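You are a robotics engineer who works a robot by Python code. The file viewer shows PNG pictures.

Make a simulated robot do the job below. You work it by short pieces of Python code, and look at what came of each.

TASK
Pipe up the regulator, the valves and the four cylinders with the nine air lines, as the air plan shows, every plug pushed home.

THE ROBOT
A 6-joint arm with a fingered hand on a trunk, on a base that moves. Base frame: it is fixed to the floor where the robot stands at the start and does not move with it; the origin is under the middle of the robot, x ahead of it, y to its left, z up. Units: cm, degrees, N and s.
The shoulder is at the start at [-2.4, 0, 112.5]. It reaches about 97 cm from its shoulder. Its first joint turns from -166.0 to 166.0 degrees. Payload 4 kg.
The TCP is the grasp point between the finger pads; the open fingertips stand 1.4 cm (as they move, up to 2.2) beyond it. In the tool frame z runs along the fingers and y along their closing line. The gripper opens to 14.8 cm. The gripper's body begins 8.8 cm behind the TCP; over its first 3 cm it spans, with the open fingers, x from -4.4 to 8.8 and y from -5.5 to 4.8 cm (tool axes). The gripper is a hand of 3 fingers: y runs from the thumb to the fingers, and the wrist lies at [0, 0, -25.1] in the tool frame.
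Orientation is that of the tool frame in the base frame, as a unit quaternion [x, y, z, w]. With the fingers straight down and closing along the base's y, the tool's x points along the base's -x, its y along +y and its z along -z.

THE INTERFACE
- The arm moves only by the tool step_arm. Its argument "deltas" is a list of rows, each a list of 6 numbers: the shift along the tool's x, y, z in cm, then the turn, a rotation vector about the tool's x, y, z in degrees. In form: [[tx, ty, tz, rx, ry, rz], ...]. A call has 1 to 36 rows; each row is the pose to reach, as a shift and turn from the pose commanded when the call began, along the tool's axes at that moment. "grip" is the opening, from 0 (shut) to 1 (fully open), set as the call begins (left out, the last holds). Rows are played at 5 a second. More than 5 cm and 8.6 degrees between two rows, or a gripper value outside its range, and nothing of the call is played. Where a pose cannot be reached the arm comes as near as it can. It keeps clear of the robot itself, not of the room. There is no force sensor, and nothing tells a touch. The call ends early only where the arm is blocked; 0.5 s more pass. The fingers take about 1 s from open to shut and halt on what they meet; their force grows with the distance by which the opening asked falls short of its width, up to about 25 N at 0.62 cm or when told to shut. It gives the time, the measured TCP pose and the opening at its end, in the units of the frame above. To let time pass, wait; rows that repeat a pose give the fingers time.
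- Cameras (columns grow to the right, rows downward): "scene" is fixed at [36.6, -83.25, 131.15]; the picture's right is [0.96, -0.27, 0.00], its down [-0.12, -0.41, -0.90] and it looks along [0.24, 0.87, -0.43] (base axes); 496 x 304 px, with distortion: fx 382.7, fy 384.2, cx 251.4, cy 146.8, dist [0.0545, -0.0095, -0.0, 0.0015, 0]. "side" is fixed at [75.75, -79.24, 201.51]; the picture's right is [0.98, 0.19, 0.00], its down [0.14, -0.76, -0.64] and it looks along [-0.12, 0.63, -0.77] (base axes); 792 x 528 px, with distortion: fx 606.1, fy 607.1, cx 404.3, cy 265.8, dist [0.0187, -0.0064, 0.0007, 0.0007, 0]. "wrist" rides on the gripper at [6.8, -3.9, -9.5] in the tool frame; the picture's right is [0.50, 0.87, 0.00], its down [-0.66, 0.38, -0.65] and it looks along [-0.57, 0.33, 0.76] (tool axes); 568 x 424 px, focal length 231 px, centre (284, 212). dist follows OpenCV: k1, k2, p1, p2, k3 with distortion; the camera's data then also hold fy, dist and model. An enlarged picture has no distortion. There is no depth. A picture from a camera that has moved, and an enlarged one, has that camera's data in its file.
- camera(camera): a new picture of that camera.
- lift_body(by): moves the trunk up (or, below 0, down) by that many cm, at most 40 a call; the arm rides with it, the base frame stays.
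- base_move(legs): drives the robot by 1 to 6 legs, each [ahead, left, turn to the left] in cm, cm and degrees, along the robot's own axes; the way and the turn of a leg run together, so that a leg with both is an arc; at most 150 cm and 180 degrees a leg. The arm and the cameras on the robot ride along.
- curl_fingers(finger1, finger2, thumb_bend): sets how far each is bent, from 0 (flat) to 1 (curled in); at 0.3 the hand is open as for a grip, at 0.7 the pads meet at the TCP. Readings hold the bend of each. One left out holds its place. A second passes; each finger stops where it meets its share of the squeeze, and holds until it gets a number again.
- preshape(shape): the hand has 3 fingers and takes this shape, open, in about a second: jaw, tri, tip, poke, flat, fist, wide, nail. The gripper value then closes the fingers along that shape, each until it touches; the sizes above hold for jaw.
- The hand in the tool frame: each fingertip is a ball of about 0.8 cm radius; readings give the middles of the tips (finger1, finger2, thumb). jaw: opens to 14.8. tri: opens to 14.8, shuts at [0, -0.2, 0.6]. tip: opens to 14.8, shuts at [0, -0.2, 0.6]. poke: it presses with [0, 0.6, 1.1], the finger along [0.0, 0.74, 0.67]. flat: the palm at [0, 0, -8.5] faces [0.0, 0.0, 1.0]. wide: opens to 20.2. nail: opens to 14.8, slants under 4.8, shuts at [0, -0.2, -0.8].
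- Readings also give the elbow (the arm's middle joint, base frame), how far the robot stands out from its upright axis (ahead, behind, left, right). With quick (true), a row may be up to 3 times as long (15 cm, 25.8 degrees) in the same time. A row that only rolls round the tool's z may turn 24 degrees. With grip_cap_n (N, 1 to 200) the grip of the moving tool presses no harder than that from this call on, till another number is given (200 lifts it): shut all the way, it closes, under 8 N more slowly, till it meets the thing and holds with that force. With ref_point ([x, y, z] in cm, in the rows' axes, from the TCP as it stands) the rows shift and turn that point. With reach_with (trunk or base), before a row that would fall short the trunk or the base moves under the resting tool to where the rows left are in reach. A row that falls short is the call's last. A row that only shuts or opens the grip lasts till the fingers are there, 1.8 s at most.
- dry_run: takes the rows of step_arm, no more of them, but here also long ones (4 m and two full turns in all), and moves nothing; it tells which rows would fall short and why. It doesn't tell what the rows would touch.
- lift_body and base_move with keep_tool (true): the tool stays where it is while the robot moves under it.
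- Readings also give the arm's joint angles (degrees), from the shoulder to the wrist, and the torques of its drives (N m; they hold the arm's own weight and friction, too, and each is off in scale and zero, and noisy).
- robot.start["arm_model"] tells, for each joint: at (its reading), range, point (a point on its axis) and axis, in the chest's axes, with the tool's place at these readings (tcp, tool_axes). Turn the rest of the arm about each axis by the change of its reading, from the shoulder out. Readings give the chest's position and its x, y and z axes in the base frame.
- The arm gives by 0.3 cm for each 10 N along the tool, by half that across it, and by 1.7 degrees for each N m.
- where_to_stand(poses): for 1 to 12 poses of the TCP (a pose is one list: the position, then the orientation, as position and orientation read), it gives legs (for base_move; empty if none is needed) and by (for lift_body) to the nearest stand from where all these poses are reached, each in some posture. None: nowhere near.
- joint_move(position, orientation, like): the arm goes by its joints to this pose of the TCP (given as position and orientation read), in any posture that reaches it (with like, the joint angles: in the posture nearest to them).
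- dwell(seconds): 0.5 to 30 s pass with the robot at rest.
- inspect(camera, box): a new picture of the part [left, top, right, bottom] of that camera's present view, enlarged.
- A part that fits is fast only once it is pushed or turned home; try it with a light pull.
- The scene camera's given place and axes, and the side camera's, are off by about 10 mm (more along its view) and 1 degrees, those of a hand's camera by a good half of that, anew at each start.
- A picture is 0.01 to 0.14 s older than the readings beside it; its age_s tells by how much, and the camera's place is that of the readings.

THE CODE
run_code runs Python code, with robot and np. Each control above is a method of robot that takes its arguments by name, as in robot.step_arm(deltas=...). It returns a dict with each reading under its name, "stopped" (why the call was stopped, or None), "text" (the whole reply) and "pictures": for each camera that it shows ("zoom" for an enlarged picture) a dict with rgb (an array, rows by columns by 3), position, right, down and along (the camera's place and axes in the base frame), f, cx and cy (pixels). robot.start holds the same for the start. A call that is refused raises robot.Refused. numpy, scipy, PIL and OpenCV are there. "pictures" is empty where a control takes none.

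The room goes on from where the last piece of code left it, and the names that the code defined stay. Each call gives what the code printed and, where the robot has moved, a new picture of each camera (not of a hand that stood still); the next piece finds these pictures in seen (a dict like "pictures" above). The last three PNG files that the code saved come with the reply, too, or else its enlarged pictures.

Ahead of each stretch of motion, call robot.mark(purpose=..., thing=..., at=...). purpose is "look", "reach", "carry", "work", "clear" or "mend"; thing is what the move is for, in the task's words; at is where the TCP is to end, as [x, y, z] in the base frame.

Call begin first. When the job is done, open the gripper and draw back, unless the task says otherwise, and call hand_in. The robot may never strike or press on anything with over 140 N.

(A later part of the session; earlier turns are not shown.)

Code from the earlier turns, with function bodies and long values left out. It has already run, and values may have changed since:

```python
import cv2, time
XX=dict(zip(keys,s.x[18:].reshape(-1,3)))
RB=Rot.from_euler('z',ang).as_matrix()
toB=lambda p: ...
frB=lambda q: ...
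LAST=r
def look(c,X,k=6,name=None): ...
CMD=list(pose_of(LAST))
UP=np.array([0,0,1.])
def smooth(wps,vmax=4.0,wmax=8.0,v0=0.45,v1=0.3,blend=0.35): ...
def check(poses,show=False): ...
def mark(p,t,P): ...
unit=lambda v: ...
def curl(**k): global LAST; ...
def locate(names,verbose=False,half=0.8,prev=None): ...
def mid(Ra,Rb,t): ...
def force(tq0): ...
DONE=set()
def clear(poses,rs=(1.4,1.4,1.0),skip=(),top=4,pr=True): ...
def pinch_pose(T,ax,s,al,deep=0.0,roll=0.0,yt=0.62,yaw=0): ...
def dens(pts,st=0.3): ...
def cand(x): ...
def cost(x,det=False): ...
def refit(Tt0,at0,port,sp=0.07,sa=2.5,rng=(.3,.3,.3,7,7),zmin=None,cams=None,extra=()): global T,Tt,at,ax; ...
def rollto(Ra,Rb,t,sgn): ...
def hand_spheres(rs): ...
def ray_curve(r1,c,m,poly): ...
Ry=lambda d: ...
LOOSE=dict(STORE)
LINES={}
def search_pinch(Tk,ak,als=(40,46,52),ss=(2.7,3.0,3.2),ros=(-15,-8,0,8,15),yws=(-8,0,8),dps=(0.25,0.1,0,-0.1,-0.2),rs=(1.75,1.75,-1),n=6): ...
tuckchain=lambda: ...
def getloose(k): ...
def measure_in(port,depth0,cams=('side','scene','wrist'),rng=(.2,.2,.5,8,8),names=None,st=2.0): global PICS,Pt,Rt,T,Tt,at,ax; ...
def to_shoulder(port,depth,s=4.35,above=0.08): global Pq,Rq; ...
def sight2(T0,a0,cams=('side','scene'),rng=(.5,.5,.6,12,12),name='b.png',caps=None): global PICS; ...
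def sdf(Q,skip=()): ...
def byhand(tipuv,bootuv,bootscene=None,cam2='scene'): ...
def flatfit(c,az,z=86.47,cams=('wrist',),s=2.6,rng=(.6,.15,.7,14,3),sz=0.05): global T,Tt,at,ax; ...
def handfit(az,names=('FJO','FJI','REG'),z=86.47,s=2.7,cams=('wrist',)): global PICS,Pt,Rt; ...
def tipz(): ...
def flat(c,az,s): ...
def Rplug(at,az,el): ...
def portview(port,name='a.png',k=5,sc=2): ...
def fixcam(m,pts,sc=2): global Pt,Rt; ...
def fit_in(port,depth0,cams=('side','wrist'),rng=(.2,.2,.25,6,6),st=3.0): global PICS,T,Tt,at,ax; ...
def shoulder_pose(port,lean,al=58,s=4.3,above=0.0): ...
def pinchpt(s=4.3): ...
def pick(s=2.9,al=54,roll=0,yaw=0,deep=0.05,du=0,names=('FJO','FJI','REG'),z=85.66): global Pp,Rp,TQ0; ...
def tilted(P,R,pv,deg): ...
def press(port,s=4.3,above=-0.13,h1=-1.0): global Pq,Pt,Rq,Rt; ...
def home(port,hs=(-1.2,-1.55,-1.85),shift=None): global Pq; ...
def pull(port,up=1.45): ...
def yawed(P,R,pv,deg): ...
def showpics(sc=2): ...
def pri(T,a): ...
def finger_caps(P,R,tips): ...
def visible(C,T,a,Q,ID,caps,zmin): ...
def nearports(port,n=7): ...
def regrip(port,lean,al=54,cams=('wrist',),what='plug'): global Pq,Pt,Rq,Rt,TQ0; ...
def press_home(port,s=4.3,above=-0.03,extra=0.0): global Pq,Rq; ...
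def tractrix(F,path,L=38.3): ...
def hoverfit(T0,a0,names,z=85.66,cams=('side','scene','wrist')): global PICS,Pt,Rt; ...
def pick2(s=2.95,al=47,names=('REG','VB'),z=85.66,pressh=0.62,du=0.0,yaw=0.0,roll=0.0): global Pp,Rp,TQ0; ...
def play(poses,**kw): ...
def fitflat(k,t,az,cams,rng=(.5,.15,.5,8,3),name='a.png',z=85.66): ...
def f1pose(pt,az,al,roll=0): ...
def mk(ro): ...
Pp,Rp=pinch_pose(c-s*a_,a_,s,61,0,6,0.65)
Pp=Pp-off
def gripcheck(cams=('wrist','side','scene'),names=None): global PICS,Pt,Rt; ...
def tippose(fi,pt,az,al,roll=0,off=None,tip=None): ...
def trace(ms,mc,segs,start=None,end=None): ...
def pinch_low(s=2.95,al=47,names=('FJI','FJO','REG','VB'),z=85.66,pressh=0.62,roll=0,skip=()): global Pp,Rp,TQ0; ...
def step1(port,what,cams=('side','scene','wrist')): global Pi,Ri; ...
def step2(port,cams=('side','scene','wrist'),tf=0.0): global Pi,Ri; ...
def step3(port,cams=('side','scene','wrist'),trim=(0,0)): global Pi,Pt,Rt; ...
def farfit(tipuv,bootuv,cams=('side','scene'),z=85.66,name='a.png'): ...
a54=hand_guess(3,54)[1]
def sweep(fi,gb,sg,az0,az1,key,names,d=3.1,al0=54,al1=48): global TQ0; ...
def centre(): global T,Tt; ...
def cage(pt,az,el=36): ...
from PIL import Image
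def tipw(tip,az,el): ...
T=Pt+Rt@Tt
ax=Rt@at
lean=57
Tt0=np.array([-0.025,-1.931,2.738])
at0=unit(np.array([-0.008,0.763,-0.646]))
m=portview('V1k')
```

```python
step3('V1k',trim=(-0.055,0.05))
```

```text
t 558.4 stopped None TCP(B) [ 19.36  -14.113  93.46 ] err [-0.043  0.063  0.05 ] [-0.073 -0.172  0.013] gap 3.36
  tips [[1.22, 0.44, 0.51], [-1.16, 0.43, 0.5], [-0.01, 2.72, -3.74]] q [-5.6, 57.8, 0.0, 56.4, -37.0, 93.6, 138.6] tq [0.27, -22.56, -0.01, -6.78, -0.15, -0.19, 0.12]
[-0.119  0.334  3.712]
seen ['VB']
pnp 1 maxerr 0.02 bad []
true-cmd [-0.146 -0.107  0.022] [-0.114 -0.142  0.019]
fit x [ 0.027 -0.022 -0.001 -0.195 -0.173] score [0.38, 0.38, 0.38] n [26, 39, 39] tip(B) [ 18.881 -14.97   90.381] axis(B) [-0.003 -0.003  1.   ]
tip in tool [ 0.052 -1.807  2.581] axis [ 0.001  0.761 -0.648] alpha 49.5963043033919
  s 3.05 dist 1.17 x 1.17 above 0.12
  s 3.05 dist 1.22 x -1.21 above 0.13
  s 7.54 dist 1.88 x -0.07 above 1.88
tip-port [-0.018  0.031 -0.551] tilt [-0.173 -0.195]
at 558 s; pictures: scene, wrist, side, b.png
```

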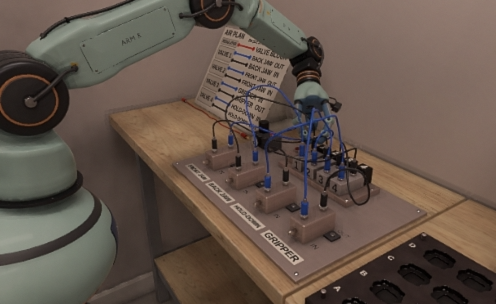

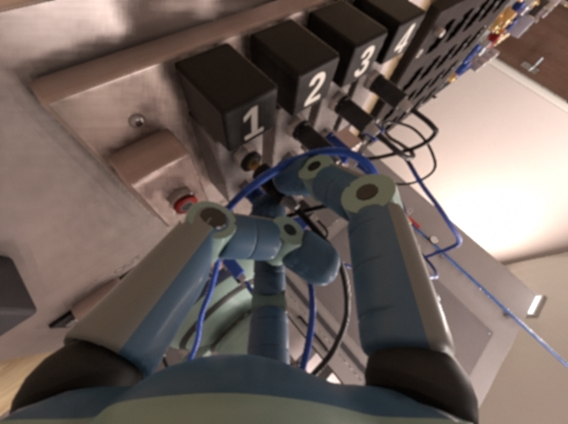

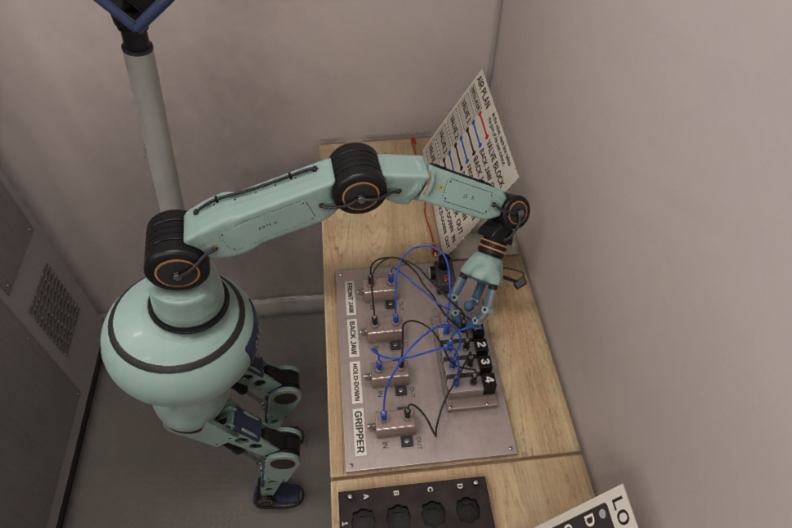

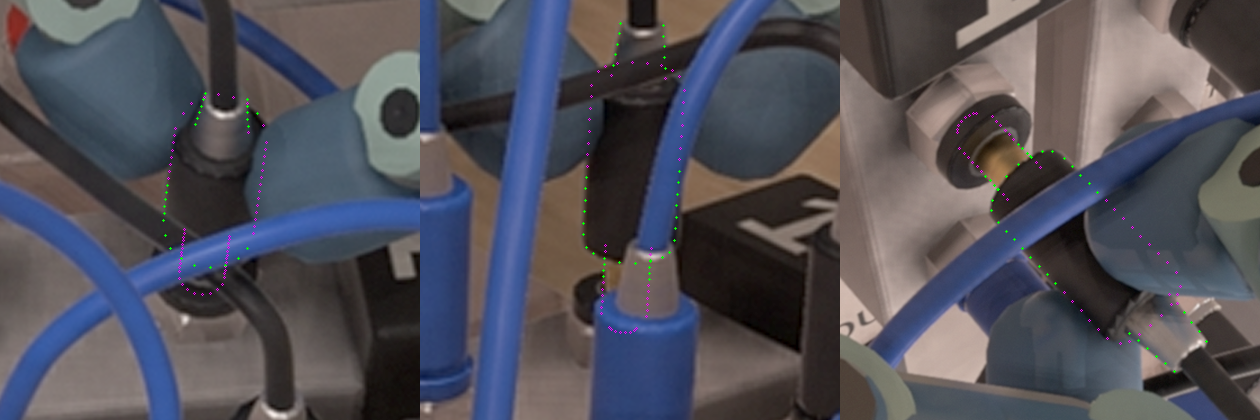

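```python
regrip('V1k',lean,52,('side','scene','wrist'),'black back jaw line, second plug')
```

```text
rows 2 ik err 0.00 min [ -6.  58.   0.  54. -39.  96. 138.] max [ -6.  59.   0.  55. -38.  97. 138.] end [ -6.  59.   0.  54. -39.  97. 138.]
clear: f2d-plugV1b 1.01 @1 | wrist-25-sign 1.58 @1 | f1dT-plugV2k 2.20 @0
t 559.3 None bend [0.64, 0.64, 1.0] tips [[1.81, 1.01, 0.5], [-1.79, 0.8, 0.46], [-0.01, 2.72, -3.74]] err [-0.104 -0.033 -0.17 ] tq [0.11, -25.43, -0.26, -7.46, -0.63, 0.39, 0.08]
t 560.2 stopped None TCP(B) [ 19.271 -14.232  94.45 ] err [-0.07   0.14  -0.105] [-0.034 -0.094  0.041] gap 3.27
  tips [[1.64, 1.01, 0.57], [-1.68, 0.94, 0.52], [-0.03, 2.68, -3.46]] q [-5.9, 58.5, 0.0, 54.7, -38.7, 96.6, 138.0] tq [0.63, -24.49, 0.15, -7.49, -0.66, 0.5, 0.05]
seen ['VB']
pnp 1 maxerr 0.06 bad []
true-cmd [-0.099 -0.035 -0.177] [ 0.04  -0.055  0.138]
fit x [ 0.022 -0.011 -0.036 -0.27  -0.403] score [0.44, 0.36, 0.41] n [48, 60, 60] tip(B) [ 18.896 -14.973  90.344] axis(B) [-0.007 -0.005  1.   ]
tip in tool [ 0.015 -2.767  3.009] axis [-0.003  0.792 -0.61 ] alpha 52.382791836981696
  s 4.48 dist 1.68 x 1.64 above -0.37
  s 4.46 dist 1.71 x -1.68 above -0.29
  s 8.26 dist 1.80 x -0.02 above 1.80
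tip-port [-0.002  0.027 -0.588] tilt [-0.403 -0.27 ]
pinch point: s 4.16 above -0.04 side -0.00
at 560 s; pictures: scene, wrist, side, b.png
```

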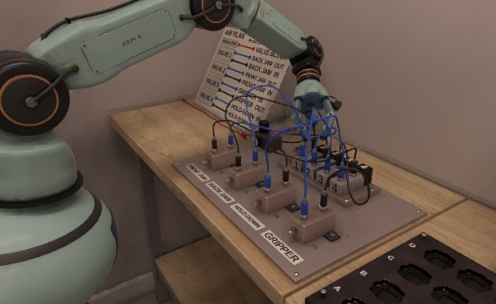

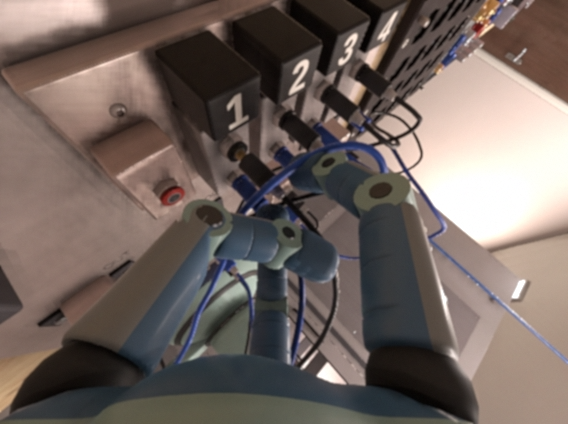

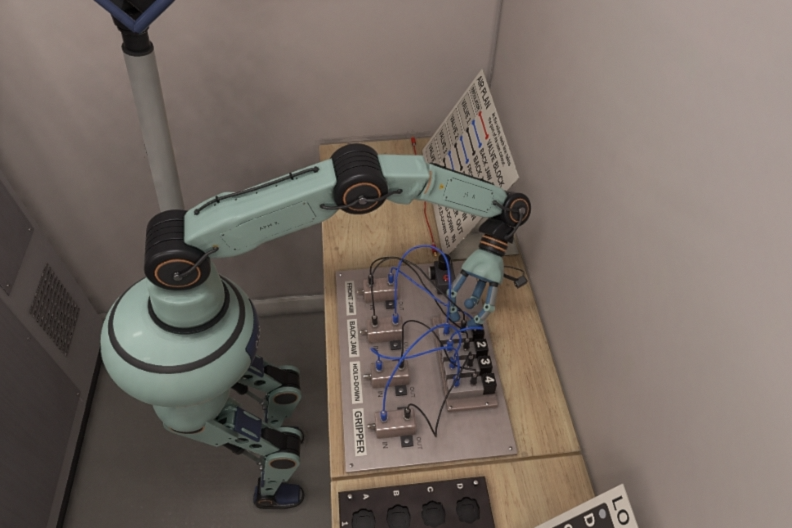

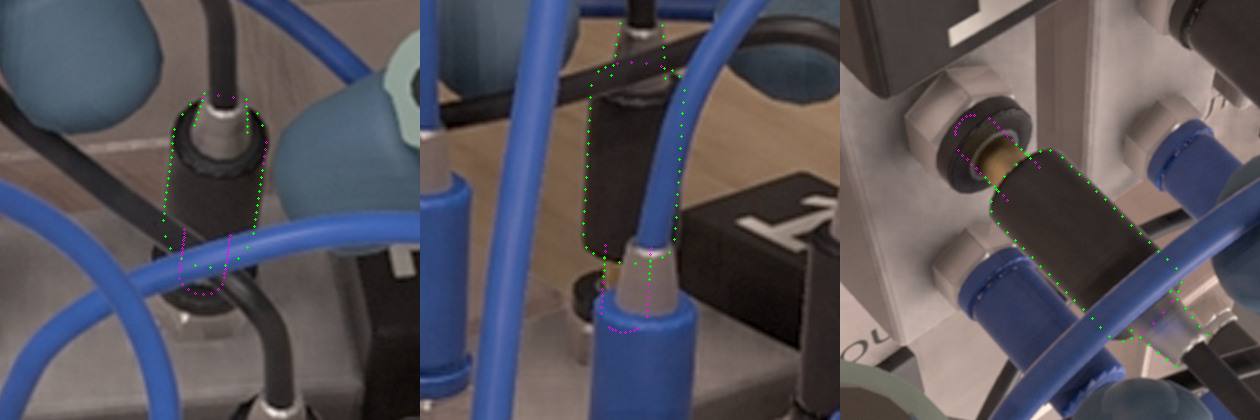

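```python
press_home('V1k',s=4.25,above=-0.16)
```

```text
t 560.6 stopped None TCP(B) [ 19.162 -14.555  94.53 ] err [-0.115 -0.077 -0.117] [ 0.009 -0.    -0.009] gap 3.25
  tips [[1.64, 1.01, 0.57], [-1.68, 0.94, 0.52], [-0.03, 2.68, -3.46]] q [-5.8, 58.2, 0.0, 55.2, -38.8, 96.4, 138.1] tq [-0.28, -25.63, -0.24, -7.31, -0.61, 0.43, 0.09]
t 561.9 None bend [0.71, 0.71, 1.0] tips [[0.89, 0.3, 0.28], [-0.74, 0.16, 0.42], [0.05, 2.71, -3.84]] err [-0.195 -0.032 -0.057] tq [-0.03, -23.49, 0.16, -6.63, -0.05, -0.17, 0.09]
t 563.5 stopped None TCP(B) [ 19.196 -14.513  93.43 ] err [-0.103 -0.03   0.566] [-0.468 -0.174  0.045] gap 3.03
  tips [[0.75, 0.7, 0.44], [-0.9, 0.74, 0.38], [0.03, 2.65, -3.59]] q [-5.9, 59.6, 0.0, 54.4, -38.9, 96.1, 138.7] tq [-0.18, -14.9, -0.09, -3.35, 1.86, -2.08, 0.09]
F [ 0.726 -0.528 18.22 ]
at 563 s; pictures: scene, wrist, side, a.png
```

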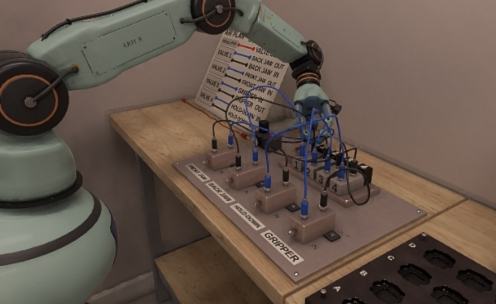

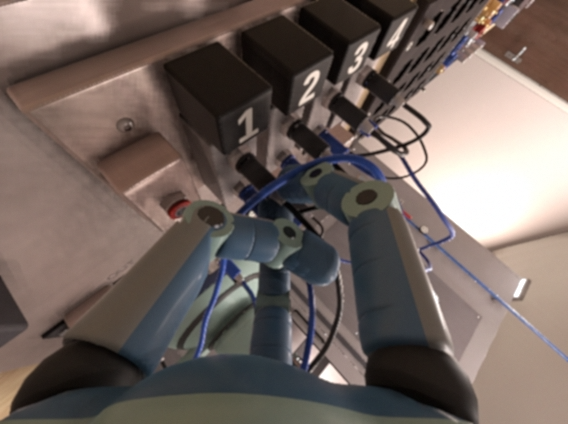

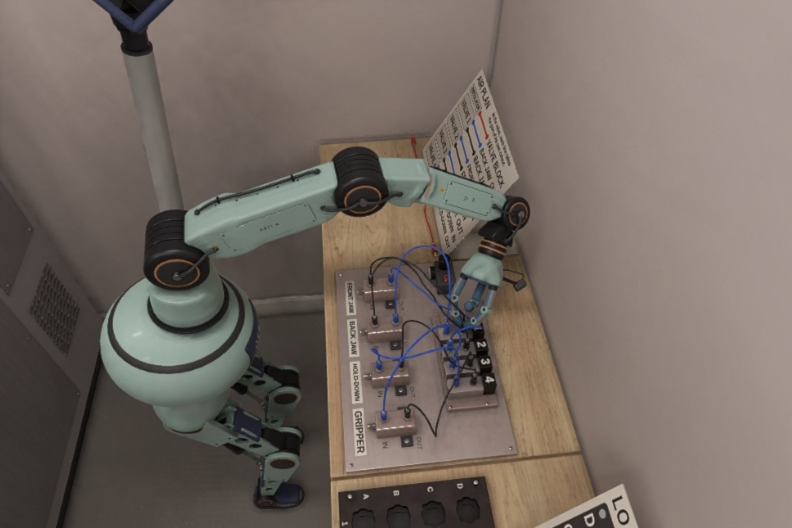

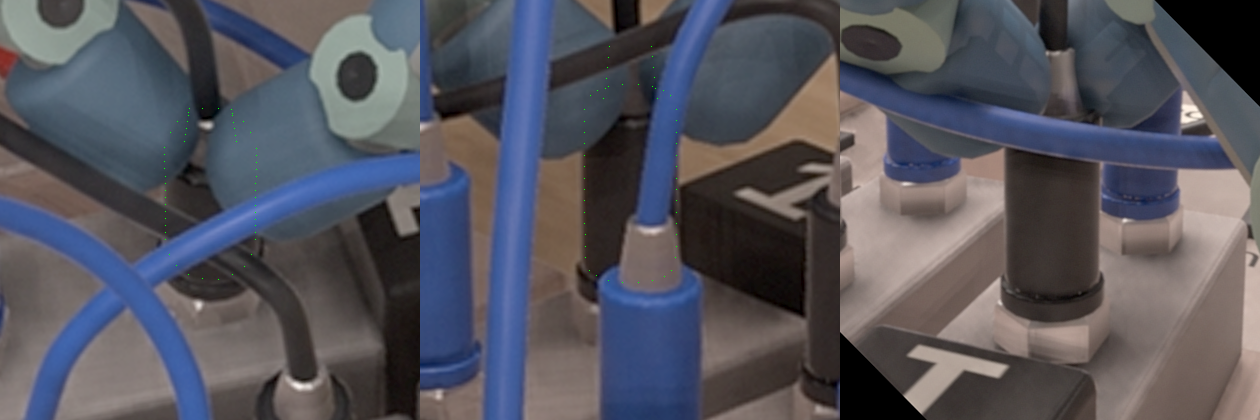

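```python
pull('V1k',1.45)
X=frB([11,-6,99]);ms=look('side',X,3.5);mc=look('scene',X,2.4)
for m,n in((ms,'a.png'),(mc,'c.png')):
    Image.fromarray(cv2.resize((255*(m['rgb']/255.)**0.8).astype('u1'),None,fx=2,fy=2,interpolation=cv2.INTER_CUBIC)).save(n)
```

```text
t 564.6 stopped None TCP(B) [ 18.989 -14.711  94.1  ] err [-0.174 -0.018 -0.214] [-0.034 -0.094  0.041] gap 3.19
  tips [[0.84, 0.09, 0.24], [-0.84, 0.12, 0.34], [-0.05, 2.72, -3.52]] q [-5.6, 58.1, 0.0, 56.1, -38.8, 95.6, 138.4] tq [-0.03, -25.97, -0.24, -7.92, -0.78, 0.52, 0.07]
F [-0.949 -0.983 -1.583]
at 565 s; pictures: scene, wrist, side, b.png, a.png, c.png
```

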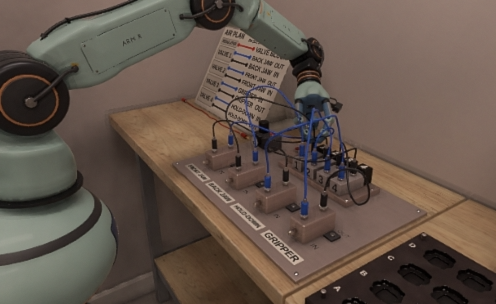

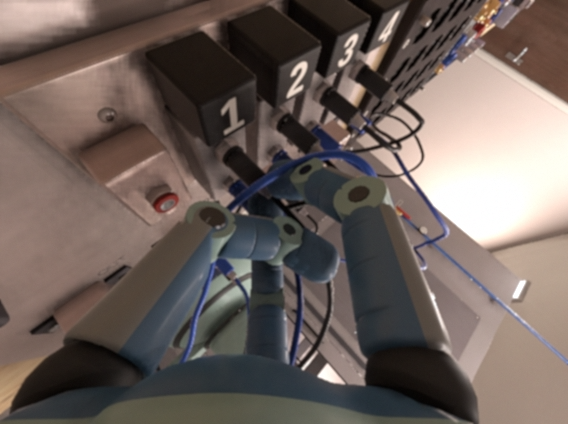

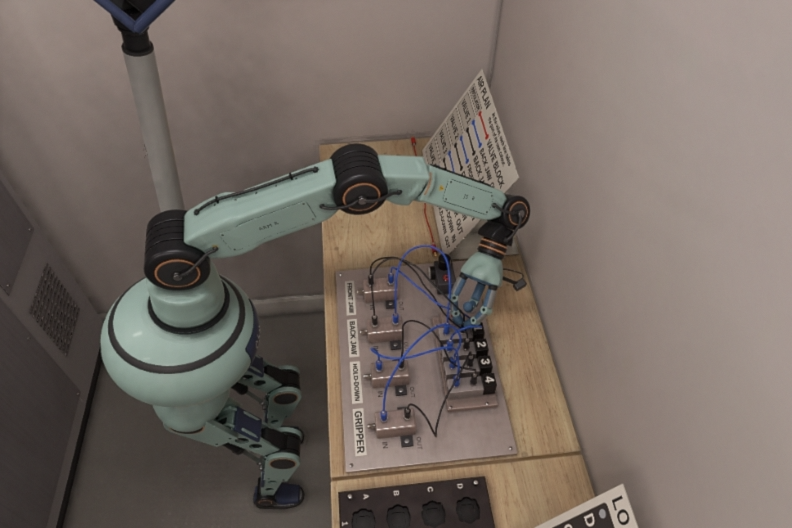

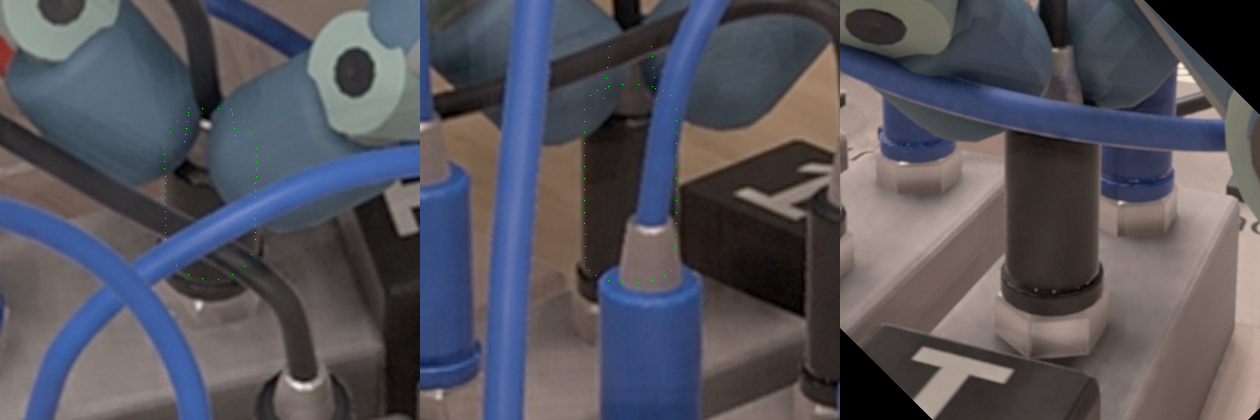

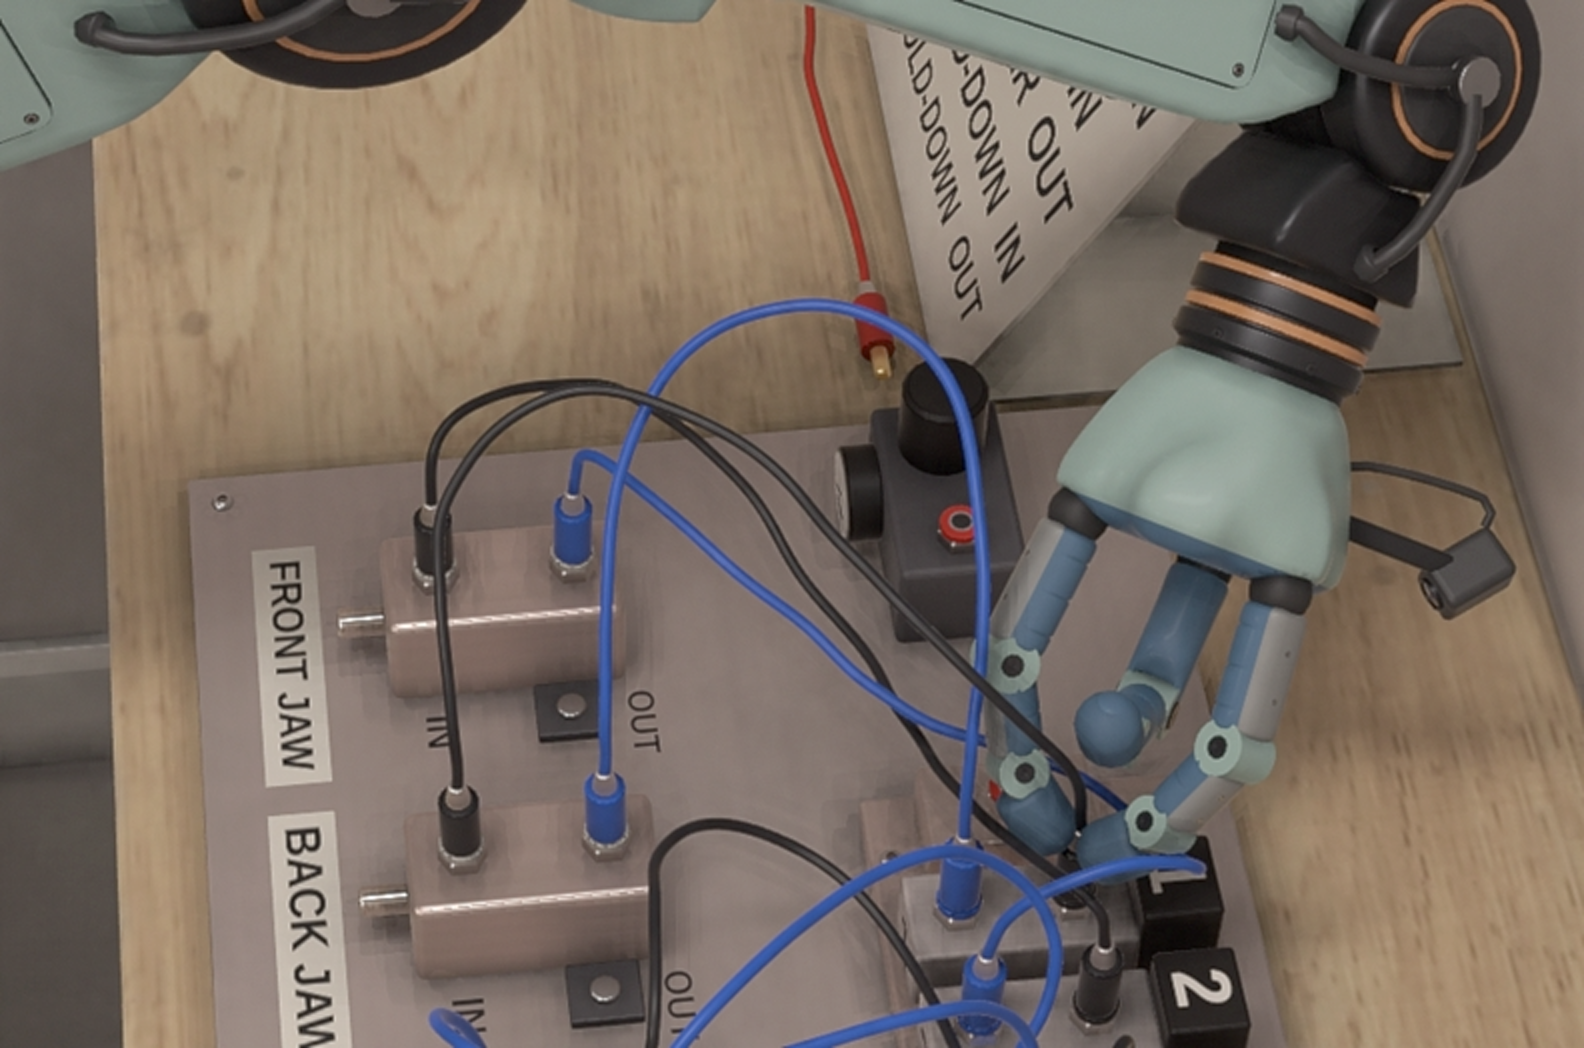

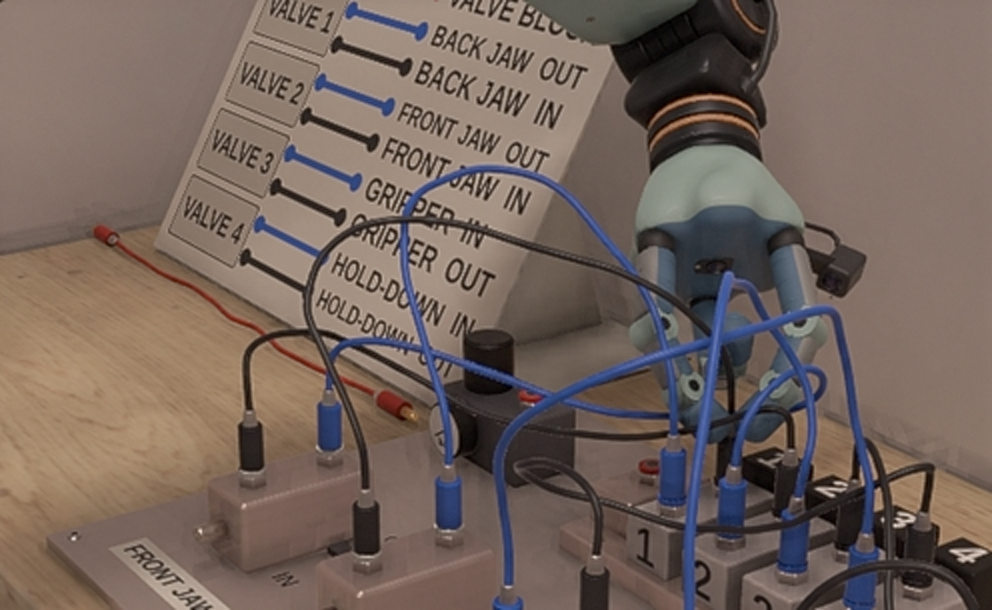

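```python
DONE.add('V1k')
def tr(segs):
    return trace(ms,mc,[([(x/2,y/2) for x,y in sp],poly) for sp,poly in segs])
pk=tr([([(445,660),(440,540),(480,440)],[(365,485),(355,420),(325,350),(310,300),(320,255),(350,228),(400,218)]),
       ([(570,393),(650,402),(750,450),(850,550),(950,650),(1040,740)],[(340,232),(400,218),(470,222),(540,245),(620,270),(680,300),(720,345),(730,400)])])
pb=tr([([(606,650),(615,510),(655,390)],[(448,460),(435,390),(412,310),(403,240),(412,195),(450,175)]),
       ([(730,325),(810,303),(890,325)],[(405,215),(420,188),(470,170),(520,170),(570,195),(610,240)]),
       ([(950,380),(980,500),(982,640),(972,760)],[(560,188),(600,228),(640,280),(665,340),(672,430)])])
LINES['k2']=dens(np.array([[0,-11.2,94]]+[list(p) for p in pk]+[[18.9,-15,96],[18.9,-15,94.1]]))
LINES['b4']=dens(np.array([[4.6,-11.2,94]]+[list(p) for p in pb]+[[15.3,-15,94.1]]))
res=[]
for az in range(90,181,10):
  for al in (45,50,55,60,68):
    for ro in (-20,-10,0,10,20):
        P,R=tippose(1,frB([17.95,13.3,86.5]),az,al,ro,np.zeros(3))
        o=clear([(P,R)],(1.5,1.5,-1),top=1,skip=('loosered',),pr=False)
        res.append((round(o[0][1][0],2),az,al,ro,o[0][1][1],o[0][0]))
res.sort(reverse=True)
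for r in res[:25]: print(r)
print([r for r in res if r[3]==0 and r[2]==55])
```

```text
(222.5, 330.0) [-0.1 -9.7 98.4] 0.4
(220.0, 270.0) [  0.   -7.  100.9] 0.3
(240.0, 220.0) [  1.5  -4.9 102.9] 0.3
(285.0, 196.5) [  4.3  -4.2 103.9] 0.2
(325.0, 201.0) [  6.6  -4.9 104.1] 0.4
(375.0, 225.0) [  9.5  -6.8 103.7] 0.2
(425.0, 275.0) [ 12.1 -10.1 102.7] 0.5
(475.0, 325.0) [ 14.6 -13.3 101.6] 0.1
(520.0, 370.0) [ 17.2 -15.1  99.1] 0.4
(303.0, 325.0) [ 4.8 -9.4 97.8] 0.2
(307.5, 255.0) [  5.4  -6.7 101.2] 0.3
(327.5, 195.0) [  6.7  -6.1 106.1] 0.1
(365.0, 162.5) [  9.3  -2.9 105. ] 0.0
(405.0, 151.5) [ 11.8  -2.2 104.9] 0.4
(445.0, 162.5) [ 14.2  -3.3 104.9] 0.3
(475.0, 190.0) [ 15.8  -4.9 103.9] 0.1
(490.0, 250.0) [ 16.3  -8.2 102.1] 0.1
(491.0, 320.0) [ 15.9 -11.9 100.1] 0.4
(486.0, 380.0) [ 15.4 -14.3  97.3] 0.2
(np.float64(0.53), 130, 45, 0, 'f2dT', 'sign')
(np.float64(0.52), 130, 55, 0, 'f2dT', 'sign')
(np.float64(0.52), 130, 50, 0, 'f2dT', 'sign')
(np.float64(0.51), 140, 45, -10, 'f2dT', 'sign')
(np.float64(0.51), 140, 45, -20, 'f2dT', 'sign')
(np.float64(0.51), 130, 60, 0, 'f2dT', 'sign')
(np.float64(0.5), 140, 55, -10, 'f2dT', 'sign')
(np.float64(0.5), 140, 55, -20, 'f2dT', 'sign')
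(np.float64(0.5), 140, 50, -10, 'f2dT', 'sign')
(np.float64(0.5), 140, 50, -20, 'f2dT', 'sign')
(np.float64(0.5), 140, 45, 0, 'f2dT', 'sign')
(np.float64(0.5), 130, 68, 0, 'f2dT', 'sign')
(np.float64(0.49), 150, 45, -20, 'f2dT', 'sign')
(np.float64(0.49), 140, 60, -10, 'f2dT', 'sign')
(np.float64(0.49), 140, 60, -20, 'f2dT', 'sign')
(np.float64(0.49), 140, 55, 0, 'f2dT', 'sign')
(np.float64(0.49), 140, 50, 0, 'f2dT', 'sign')
(np.float64(0.48), 150, 50, -20, 'f2dT', 'sign')
(np.float64(0.48), 150, 45, -10, 'f2dT', 'sign')
(np.float64(0.48), 140, 68, -10, 'f2dT', 'sign')
(np.float64(0.48), 140, 68, -20, 'f2dT', 'sign')
(np.float64(0.48), 140, 60, 0, 'f2dT', 'sign')
(np.float64(0.47), 150, 60, -20, 'f2dT', 'sign')
(np.float64(0.47), 150, 55, -10, 'f2dT', 'sign')
(np.float64(0.47), 150, 55, -20, 'f2dT', 'sign')
[(np.float64(0.52), 130, 55, 0, 'f2dT', 'sign'), (np.float64(0.49), 140, 55, 0, 'f2dT', 'sign'), (np.float64(0.46), 150, 55, 0, 'f2dT', 'sign'), (np.float64(0.42), 160, 55, 0, 'f2dT', 'sign'), (np.float64(0.39), 170, 55, 0, 'f2dT', 'sign'), (np.float64(0.37), 120, 55, 0, 'f2d', 'sign'), (np.float64(0.36), 180, 55, 0, 'f2dT', 'sign'), (np.float64(0.1), 110, 55, 0, 'f2d', 'sign'), (np.float64(-0.16), 100, 55, 0, 'f2d', 'sign'), (np.float64(-0.48), 90, 55, 0, 'f2m', 'sign')]
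at 565 s; pictures: none, as the robot has not moved
```

```python
Ph,Rh=tippose(1,frB([17.7,13.3,88.4]),128,55)
hw=RB@np.array([np.cos(np.radians(57)),np.sin(np.radians(57)),0])
W1=(CMD[0]+2.3*hw+1.0*UP,Rplug(a54,-123,78))
wps=[W1,(frB([22,-5.5,100.5]),Rplug(a54,-115,55)),(frB([17.5,4.5,103]),Rplug(a54,-50,38)),(frB([12.5,11,100]),Rplug(a54,50,28)),(Ph+RB@[-1.5,0,5],Rplug(a54,118,6)),(Ph,Rh)]
ps=smooth(wps,vmax=4,wmax=8);ok=check(ps);o=clear(ps[2:],(1.8,1.8,-1),top=8);o=clear(ps[:3],(1.8,1.8,-1),top=8)
t,a=LOOSE['red']
for u in (14.5,14,13.5,13):
  for az in (90,80,70):
    Pp_,Rp_=pinch_pose(*flat(frB([u,13.6,85.66]),az,2.9),2.9,47,0,0,0.65,0);print(u,az,end=' ');clear([(Pp_,Rp_)],(1.8,1.8,-1),top=2,skip=('table','loose','board'))
```

```text
rows 38 ik err 0.00 min [-32.  25.   0.  56. -57.  48. -56.] max [ -5.  56.   0.  98.  -3.  94. 138.] end [-32.  40.   0.  98. -57.  48. -52.]
clear: f2m-lineb4 0.07 @0 | f2dT-loosered 1.44 @35 | f2dT-sign 1.56 @35 | f1dT-lineb3 1.98 @0 | f1dT-table 2.48 @35 | f1dT-board 3.33 @35 | f1dT-linek2 3.49 @0 | f1dT-plugV1k 3.74 @0
clear: f1d-lineb3 -0.73 @0 | f2m-lineb4 0.07 @2 | f2dT-plugV1k 0.44 @0 | f1dT-linek2 0.55 @0 | f2d-linek3 0.62 @0 | f2d-plugV1b 1.55 @0 | wrist-25-sign 2.40 @0 | wrist-25-wall 2.59 @0
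14.5 90 clear: f2m-sign 0.22 @0 | f2dT-reg 6.84 @0
14.5 80 clear: f2m-sign -0.38 @0 | f2dT-reg 6.57 @0
14.5 70 clear: f2m-sign -0.85 @0 | f2dT-reg 6.30 @0
14 90 clear: f2m-sign 0.65 @0 | f2dT-reg 6.84 @0
14 80 clear: f2m-sign 0.05 @0 | f2dT-reg 6.57 @0
14 70 clear: f2m-sign -0.42 @0 | f2dT-reg 6.30 @0
13.5 90 clear: f2m-sign 1.09 @0 | f2dT-reg 6.86 @0
13.5 80 clear: f2m-sign 0.49 @0 | f2dT-reg 6.59 @0
13.5 70 clear: f2m-sign 0.01 @0 | f2dT-reg 6.32 @0
13 90 clear: f2m-sign 1.52 @0 | f2dT-reg 6.91 @0
13 80 clear: f2m-sign 0.92 @0 | f2dT-reg 6.64 @0
13 70 clear: f2m-sign 0.44 @0 | f2dT-reg 6.38 @0
at 565 s; pictures: none, as the robot has not moved
```

```python
wps=[W1,(frB([22,-5.5,100.5]),Rplug(a54,-112,56)),(frB([17.5,4.5,103]),Rplug(a54,-50,38)),(frB([12.5,11,100]),Rplug(a54,50,26)),(Ph+RB@[-1.5,0,5],Rplug(a54,116,5)),(Ph,Rh)]
ps=smooth(wps,vmax=4.5,wmax=8.45,v0=0.55);ok=check(ps);o=clear(ps[3:],(1.8,1.8,-1),top=4)
assert ok and len(ps)<=36 and o[0][1][0]>0.3
mark('clear','black back jaw line, second plug',W1[0])
curl(finger1=0.652,finger2=0.652)
mark('reach','red line, first plug',Ph-2*UP)
play(ps)
Pt,Rt=locate(['REG','S2','VB','S5']);X=frB([16.8,12.5,85.7])
PICS={c:look(c,X,4 if c=='wrist' else 6) for c in ('side','scene','wrist')}
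t,a=LOOSE['red'];fitflat('red',t,np.degrees(np.arctan2(a[1],a[0])),('side','scene','wrist'),name='a.png')
print(LOOSE,tipz(),toB(Pt+Rt@LAST['fingertips'][1]))
```

```text
rows 35 ik err 0.00 min [-32.  25.   0.  56. -57.  48. -55.] max [ -5.  56.   0.  98.  -3.  93. 137.] end [-32.  40.   0.  98. -57.  48. -52.]
clear: f2m-lineb4 0.46 @0 | f2dT-loosered 1.44 @31 | f2dT-sign 1.56 @31 | f1dT-table 2.48 @31
t 565.5 None bend [0.65, 0.65, 0.99] tips [[1.57, 0.89, 0.53], [-1.61, 0.75, 0.51], [-0.05, 2.72, -3.52]] err [-0.168  0.001 -0.174] tq [0.44, -25.4, -0.23, -7.91, -0.59, 0.54, 0.05]
t 573.0 stopped None TCP(B) [16.494 12.333 89.42 ] err [-0.191  0.134  0.071] [0.1   0.316 0.257] gap 3.21
  tips [[1.57, 0.94, 0.68], [-1.5, 0.85, 0.62], [-0.05, 2.72, -3.52]] q [-32.3, 39.8, 0.0, 97.8, -56.5, 48.4, -52.5] tq [-0.88, -21.36, -0.18, -6.05, -0.5, 0.15, 0.1]
seen []
true-cmd [-0.063  0.116 -0.072] [0.01  0.352 0.193]
fit x [ 0.02  -0.036  0.071  0.315  0.356] score [0.37, 0.43, 0.4] n [66, 67, 34] tip(B) [16.848 10.764 85.616] axis(B) [0.    1.    0.006]
{'red': (array([16.848, 10.764, 85.616]), array([0.   , 1.   , 0.006]))} [88.33 88.42] [17.584 13.511 88.276]
at 573 s; pictures: scene, wrist, side, a.png
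```

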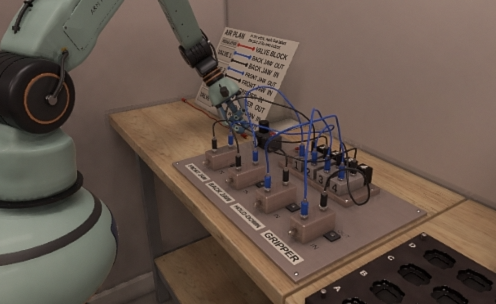

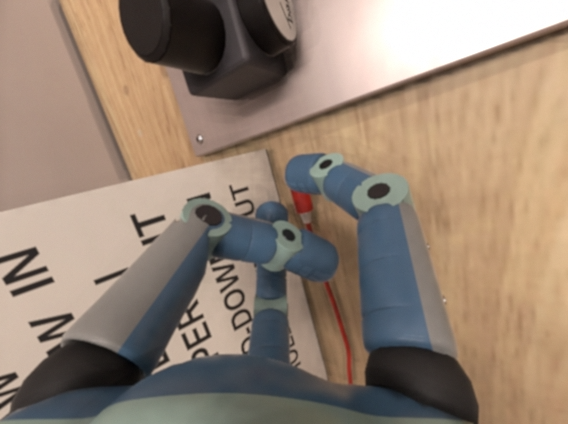

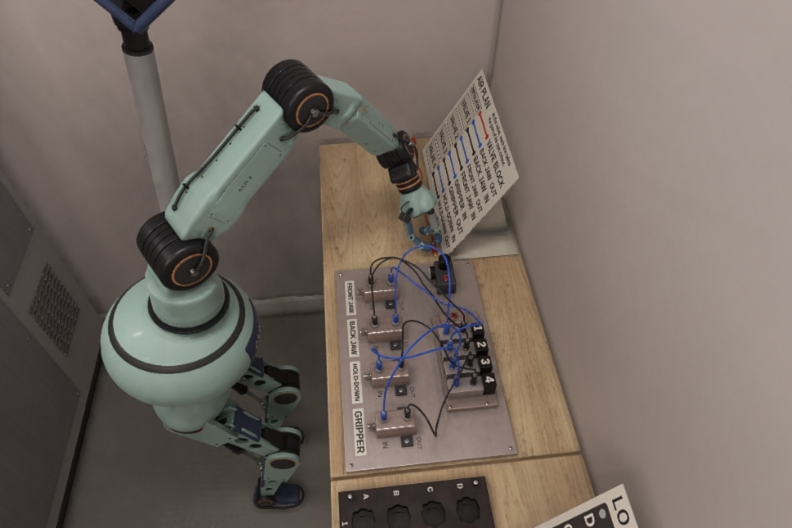

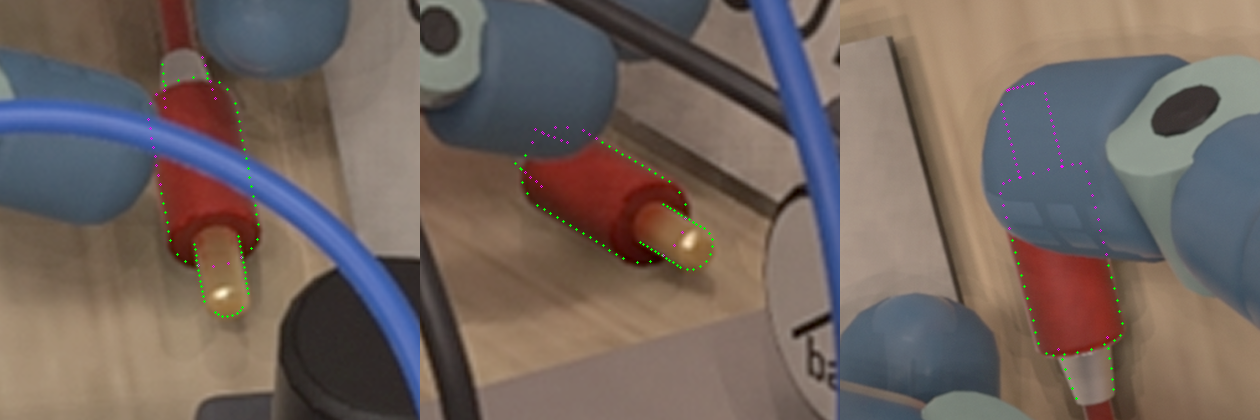

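```python
off=Pt-CMD[0]
pr=[(17.8,13.4,87.4,128,55),(17.98,13.4,86.8,128,55),(17.93,13.4,86.5,127,54),(17.55,13.4,86.35,122,53),(16.9,13.4,86.25,115,52),(16.1,13.45,86.2,107.5,51),(15.2,13.5,86.15,100,50),(14.3,13.5,86.1,92.5,49),(13.6,13.5,86.05,86,48),(13.3,13.5,86.0,83,48)]
seq=[tippose(1,frB([u,v,z]),az,al,0,off,LAST['fingertips'][1]) for u,v,z,az,al in pr]
ok=check(seq);o=clear([(p+off,r) for p,r in seq],(1.8,1.8,-1),top=4,skip=('loosered',));assert ok and o[0][1][0]>-0.1
TQ0=list(LAST['joint torques'])
play(seq);print(force(TQ0),tipz());LOOSE.pop('red')
handfit(80,['REG','VB','S2'],z=85.66,s=2.8,cams=('side','scene','wrist'))
```

```text
rows 10 ik err 0.00 min [-35.  41.   0.  74. -58.  48. -51.] max [-32.  54.   0.  97. -35.  79. -31.] end [-34.  54.   0.  74. -35.  79. -31.]
clear: f1dT-table 0.11 @9 | f2dT-sign 0.40 @2 | f1dT-board 2.58 @2 | f1dT-reg 4.67 @1
t 575.3 stopped None TCP(B) [11.446 13.47  87.01 ] err [-0.402  0.119 -0.091] [0.109 0.003 0.299] gap 3.19
  tips [[1.57, 0.94, 0.68], [-1.5, 0.85, 0.62], [-0.05, 2.72, -3.52]] q [-34.2, 54.3, 0.0, 74.9, -34.7, 78.8, -30.4] tq [-1.64, -23.91, -0.1, -6.05, -0.36, 0.41, 0.09]
[ 0.907 -1.405 -2.638] [85.88 85.98]
seen ['REG', 'VB']
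pnp 2 maxerr 0.15 bad []
true-cmd [-0.279  0.006 -0.105] [ 0.1   -0.04   0.134]
fit x [-0.003 -0.032  0.934  7.848 -0.147] score [0.39, 0.24, 0.35] n [68, 58, 66] tip(B) [11.08  11.523 85.631] axis(B) [ 0.306  0.952 -0.003]
tip in tool [ 0.267 -0.487  2.271] axis [-0.19   0.733 -0.654] alpha 49.17968863505875
  s 1.84 dist 1.70 x 1.65 above 0.23
  s 2.39 dist 1.38 x -1.31 above 0.34
  s 6.20 dist 2.35 x 0.86 above 2.15
az 72.20055188825826
at 575 s; pictures: scene, wrist, side, b.png
```

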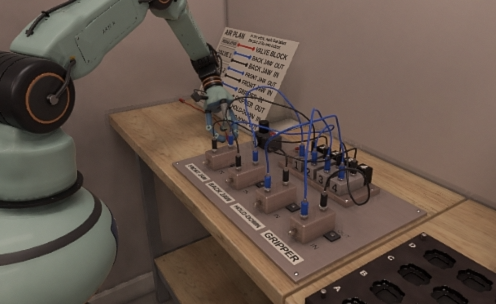

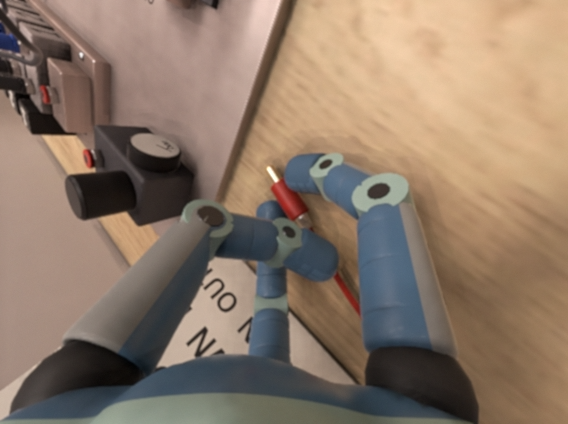

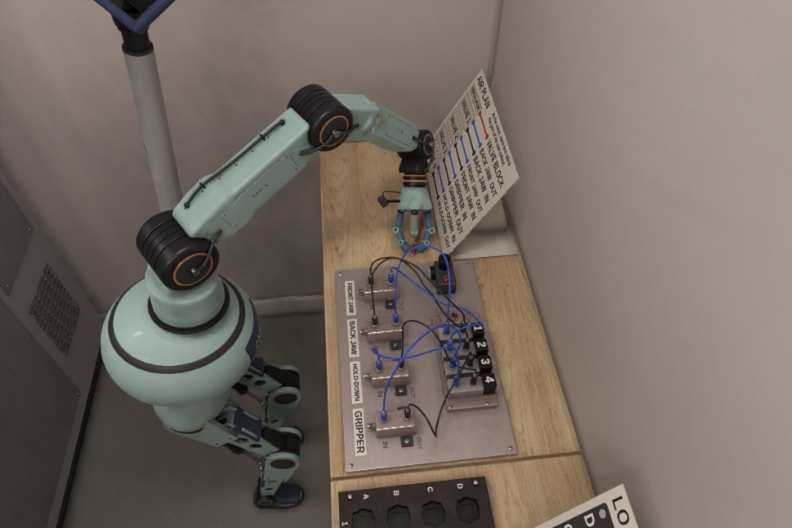

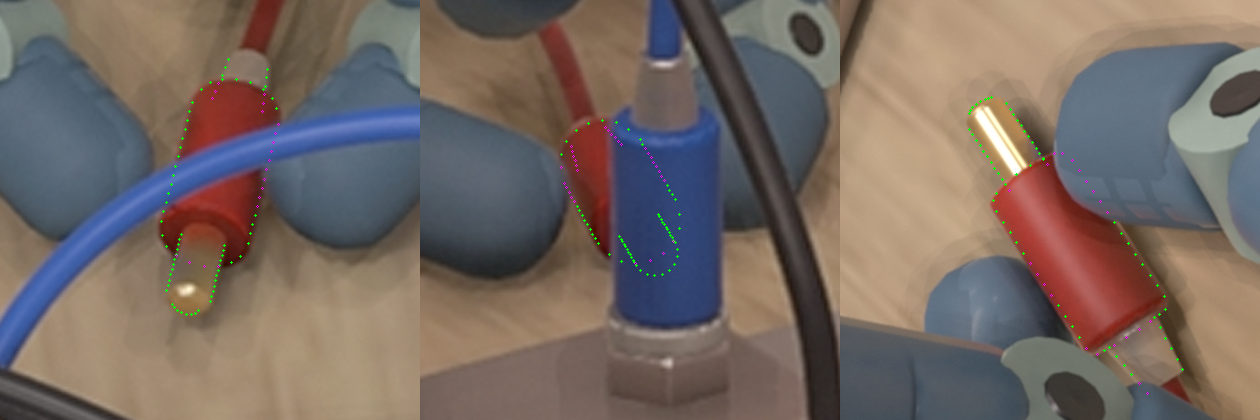

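```python
def pinch_low2(s=2.9,al=47,names=('REG','VB'),z=85.66,pressh=0.62,yaw=0):
    global Pp,Rp,TQ0
    TQ0=list(LAST['joint torques']);off=Pt-CMD[0];a_=unit(ax*[1,1,0])
    Pp,Rp=pinch_pose(np.r_[T[:2],z],a_,s,al,0,0,0.65,yaw);Pp=Pp-off
    tz=np.mean([(Rp@np.array(t))[2] for t in LAST['fingertips'][:2]]);Pp[2]=z+0.21-pressh-tz-off[2]
    o=clear([(Pp+off+0.55*UP,Rp)],(1.8,1.8,-1),top=3,skip=('table','board'));assert o[0][1][0]>0.2
    P1=Pp+0.68*UP
    seq=[((CMD[0]+P1)/2,mid(CMD[1],Rp,0.5))]+[(Pp+UP*h,Rp) for h in (0.65,0.3,0.07,0)]
    play(seq);print('F',force(TQ0),tipz())
    curl(finger1=0.76,finger2=0.76,thumb_bend=0.98);print('F',force(TQ0),tipz())
    b=a_@RB;handfit(np.degrees(np.arctan2(b[1],b[0])),names,z=z,s=s)
pinch_low2(2.85,47,['REG','VB','S2'])
X=frB([14,32,86]);ms=look('side',X,3);mc=look('scene',X,3)
Image.fromarray((255*(ms['rgb']/255.)**0.8).astype('u1')).save('a.png');Image.fromarray(cv2.resize((255*(mc['rgb']/255.)**0.8).astype('u1'),None,fx=2,fy=2,interpolation=cv2.INTER_CUBIC)).save('c.png')
```

```text
clear: f2m-sign 1.65 @0 | f2dT-reg 7.28 @0 | f2dT-gauge 7.93 @0
t 576.9 stopped None TCP(B) [11.919 14.162 86.74 ] err [-0.274  0.046  0.299] [0.022 0.308 0.295] gap 3.29
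  tips [[1.45, 0.72, 0.58], [-1.52, 0.76, 0.54], [-0.01, 2.79, -3.46]] q [-32.6, 59.9, 0.0, 63.4, -29.0, 87.8, -27.5] tq [-0.77, -19.08, -0.11, -5.35, 0.26, -1.69, 0.13]
F [-2.156 -0.779 10.906] [85.83 85.82]
t 577.9 None bend [0.69, 0.69, 1.0] tips [[1.08, 0.19, 0.36], [-1.2, 0.26, 0.39], [-0.03, 2.62, -3.82]] err [-0.212 -0.025  0.039] tq [-1.59, -24.02, -0.71, -6.68, -0.12, 0.24, 0.02]
F [-0.13  -1.307  0.023] [86.09 86.01]
seen ['REG', 'VB']
pnp 2 maxerr 0.30 bad []
true-cmd [-0.141 -0.191 -0.101] [0.03  0.428 0.132]
fit x [ 0.087 -0.008 -0.063  0.114  0.378] score [0.37] n [53] tip(B) [11.222 11.079 85.644] axis(B) [0.308 0.951 0.007]
tip in tool [-0.078 -1.689  2.532] axis [-0.004  0.726 -0.688] alpha 46.51935803671078
  s 2.85 dist 1.20 x 1.17 above 0.28
  s 2.89 dist 1.13 x -1.11 above 0.21
  s 7.50 dist 1.65 x 0.08 above 1.64
az 72.08616911369482
at 578 s; pictures: scene, wrist, side, b.png, a.png, c.png
```

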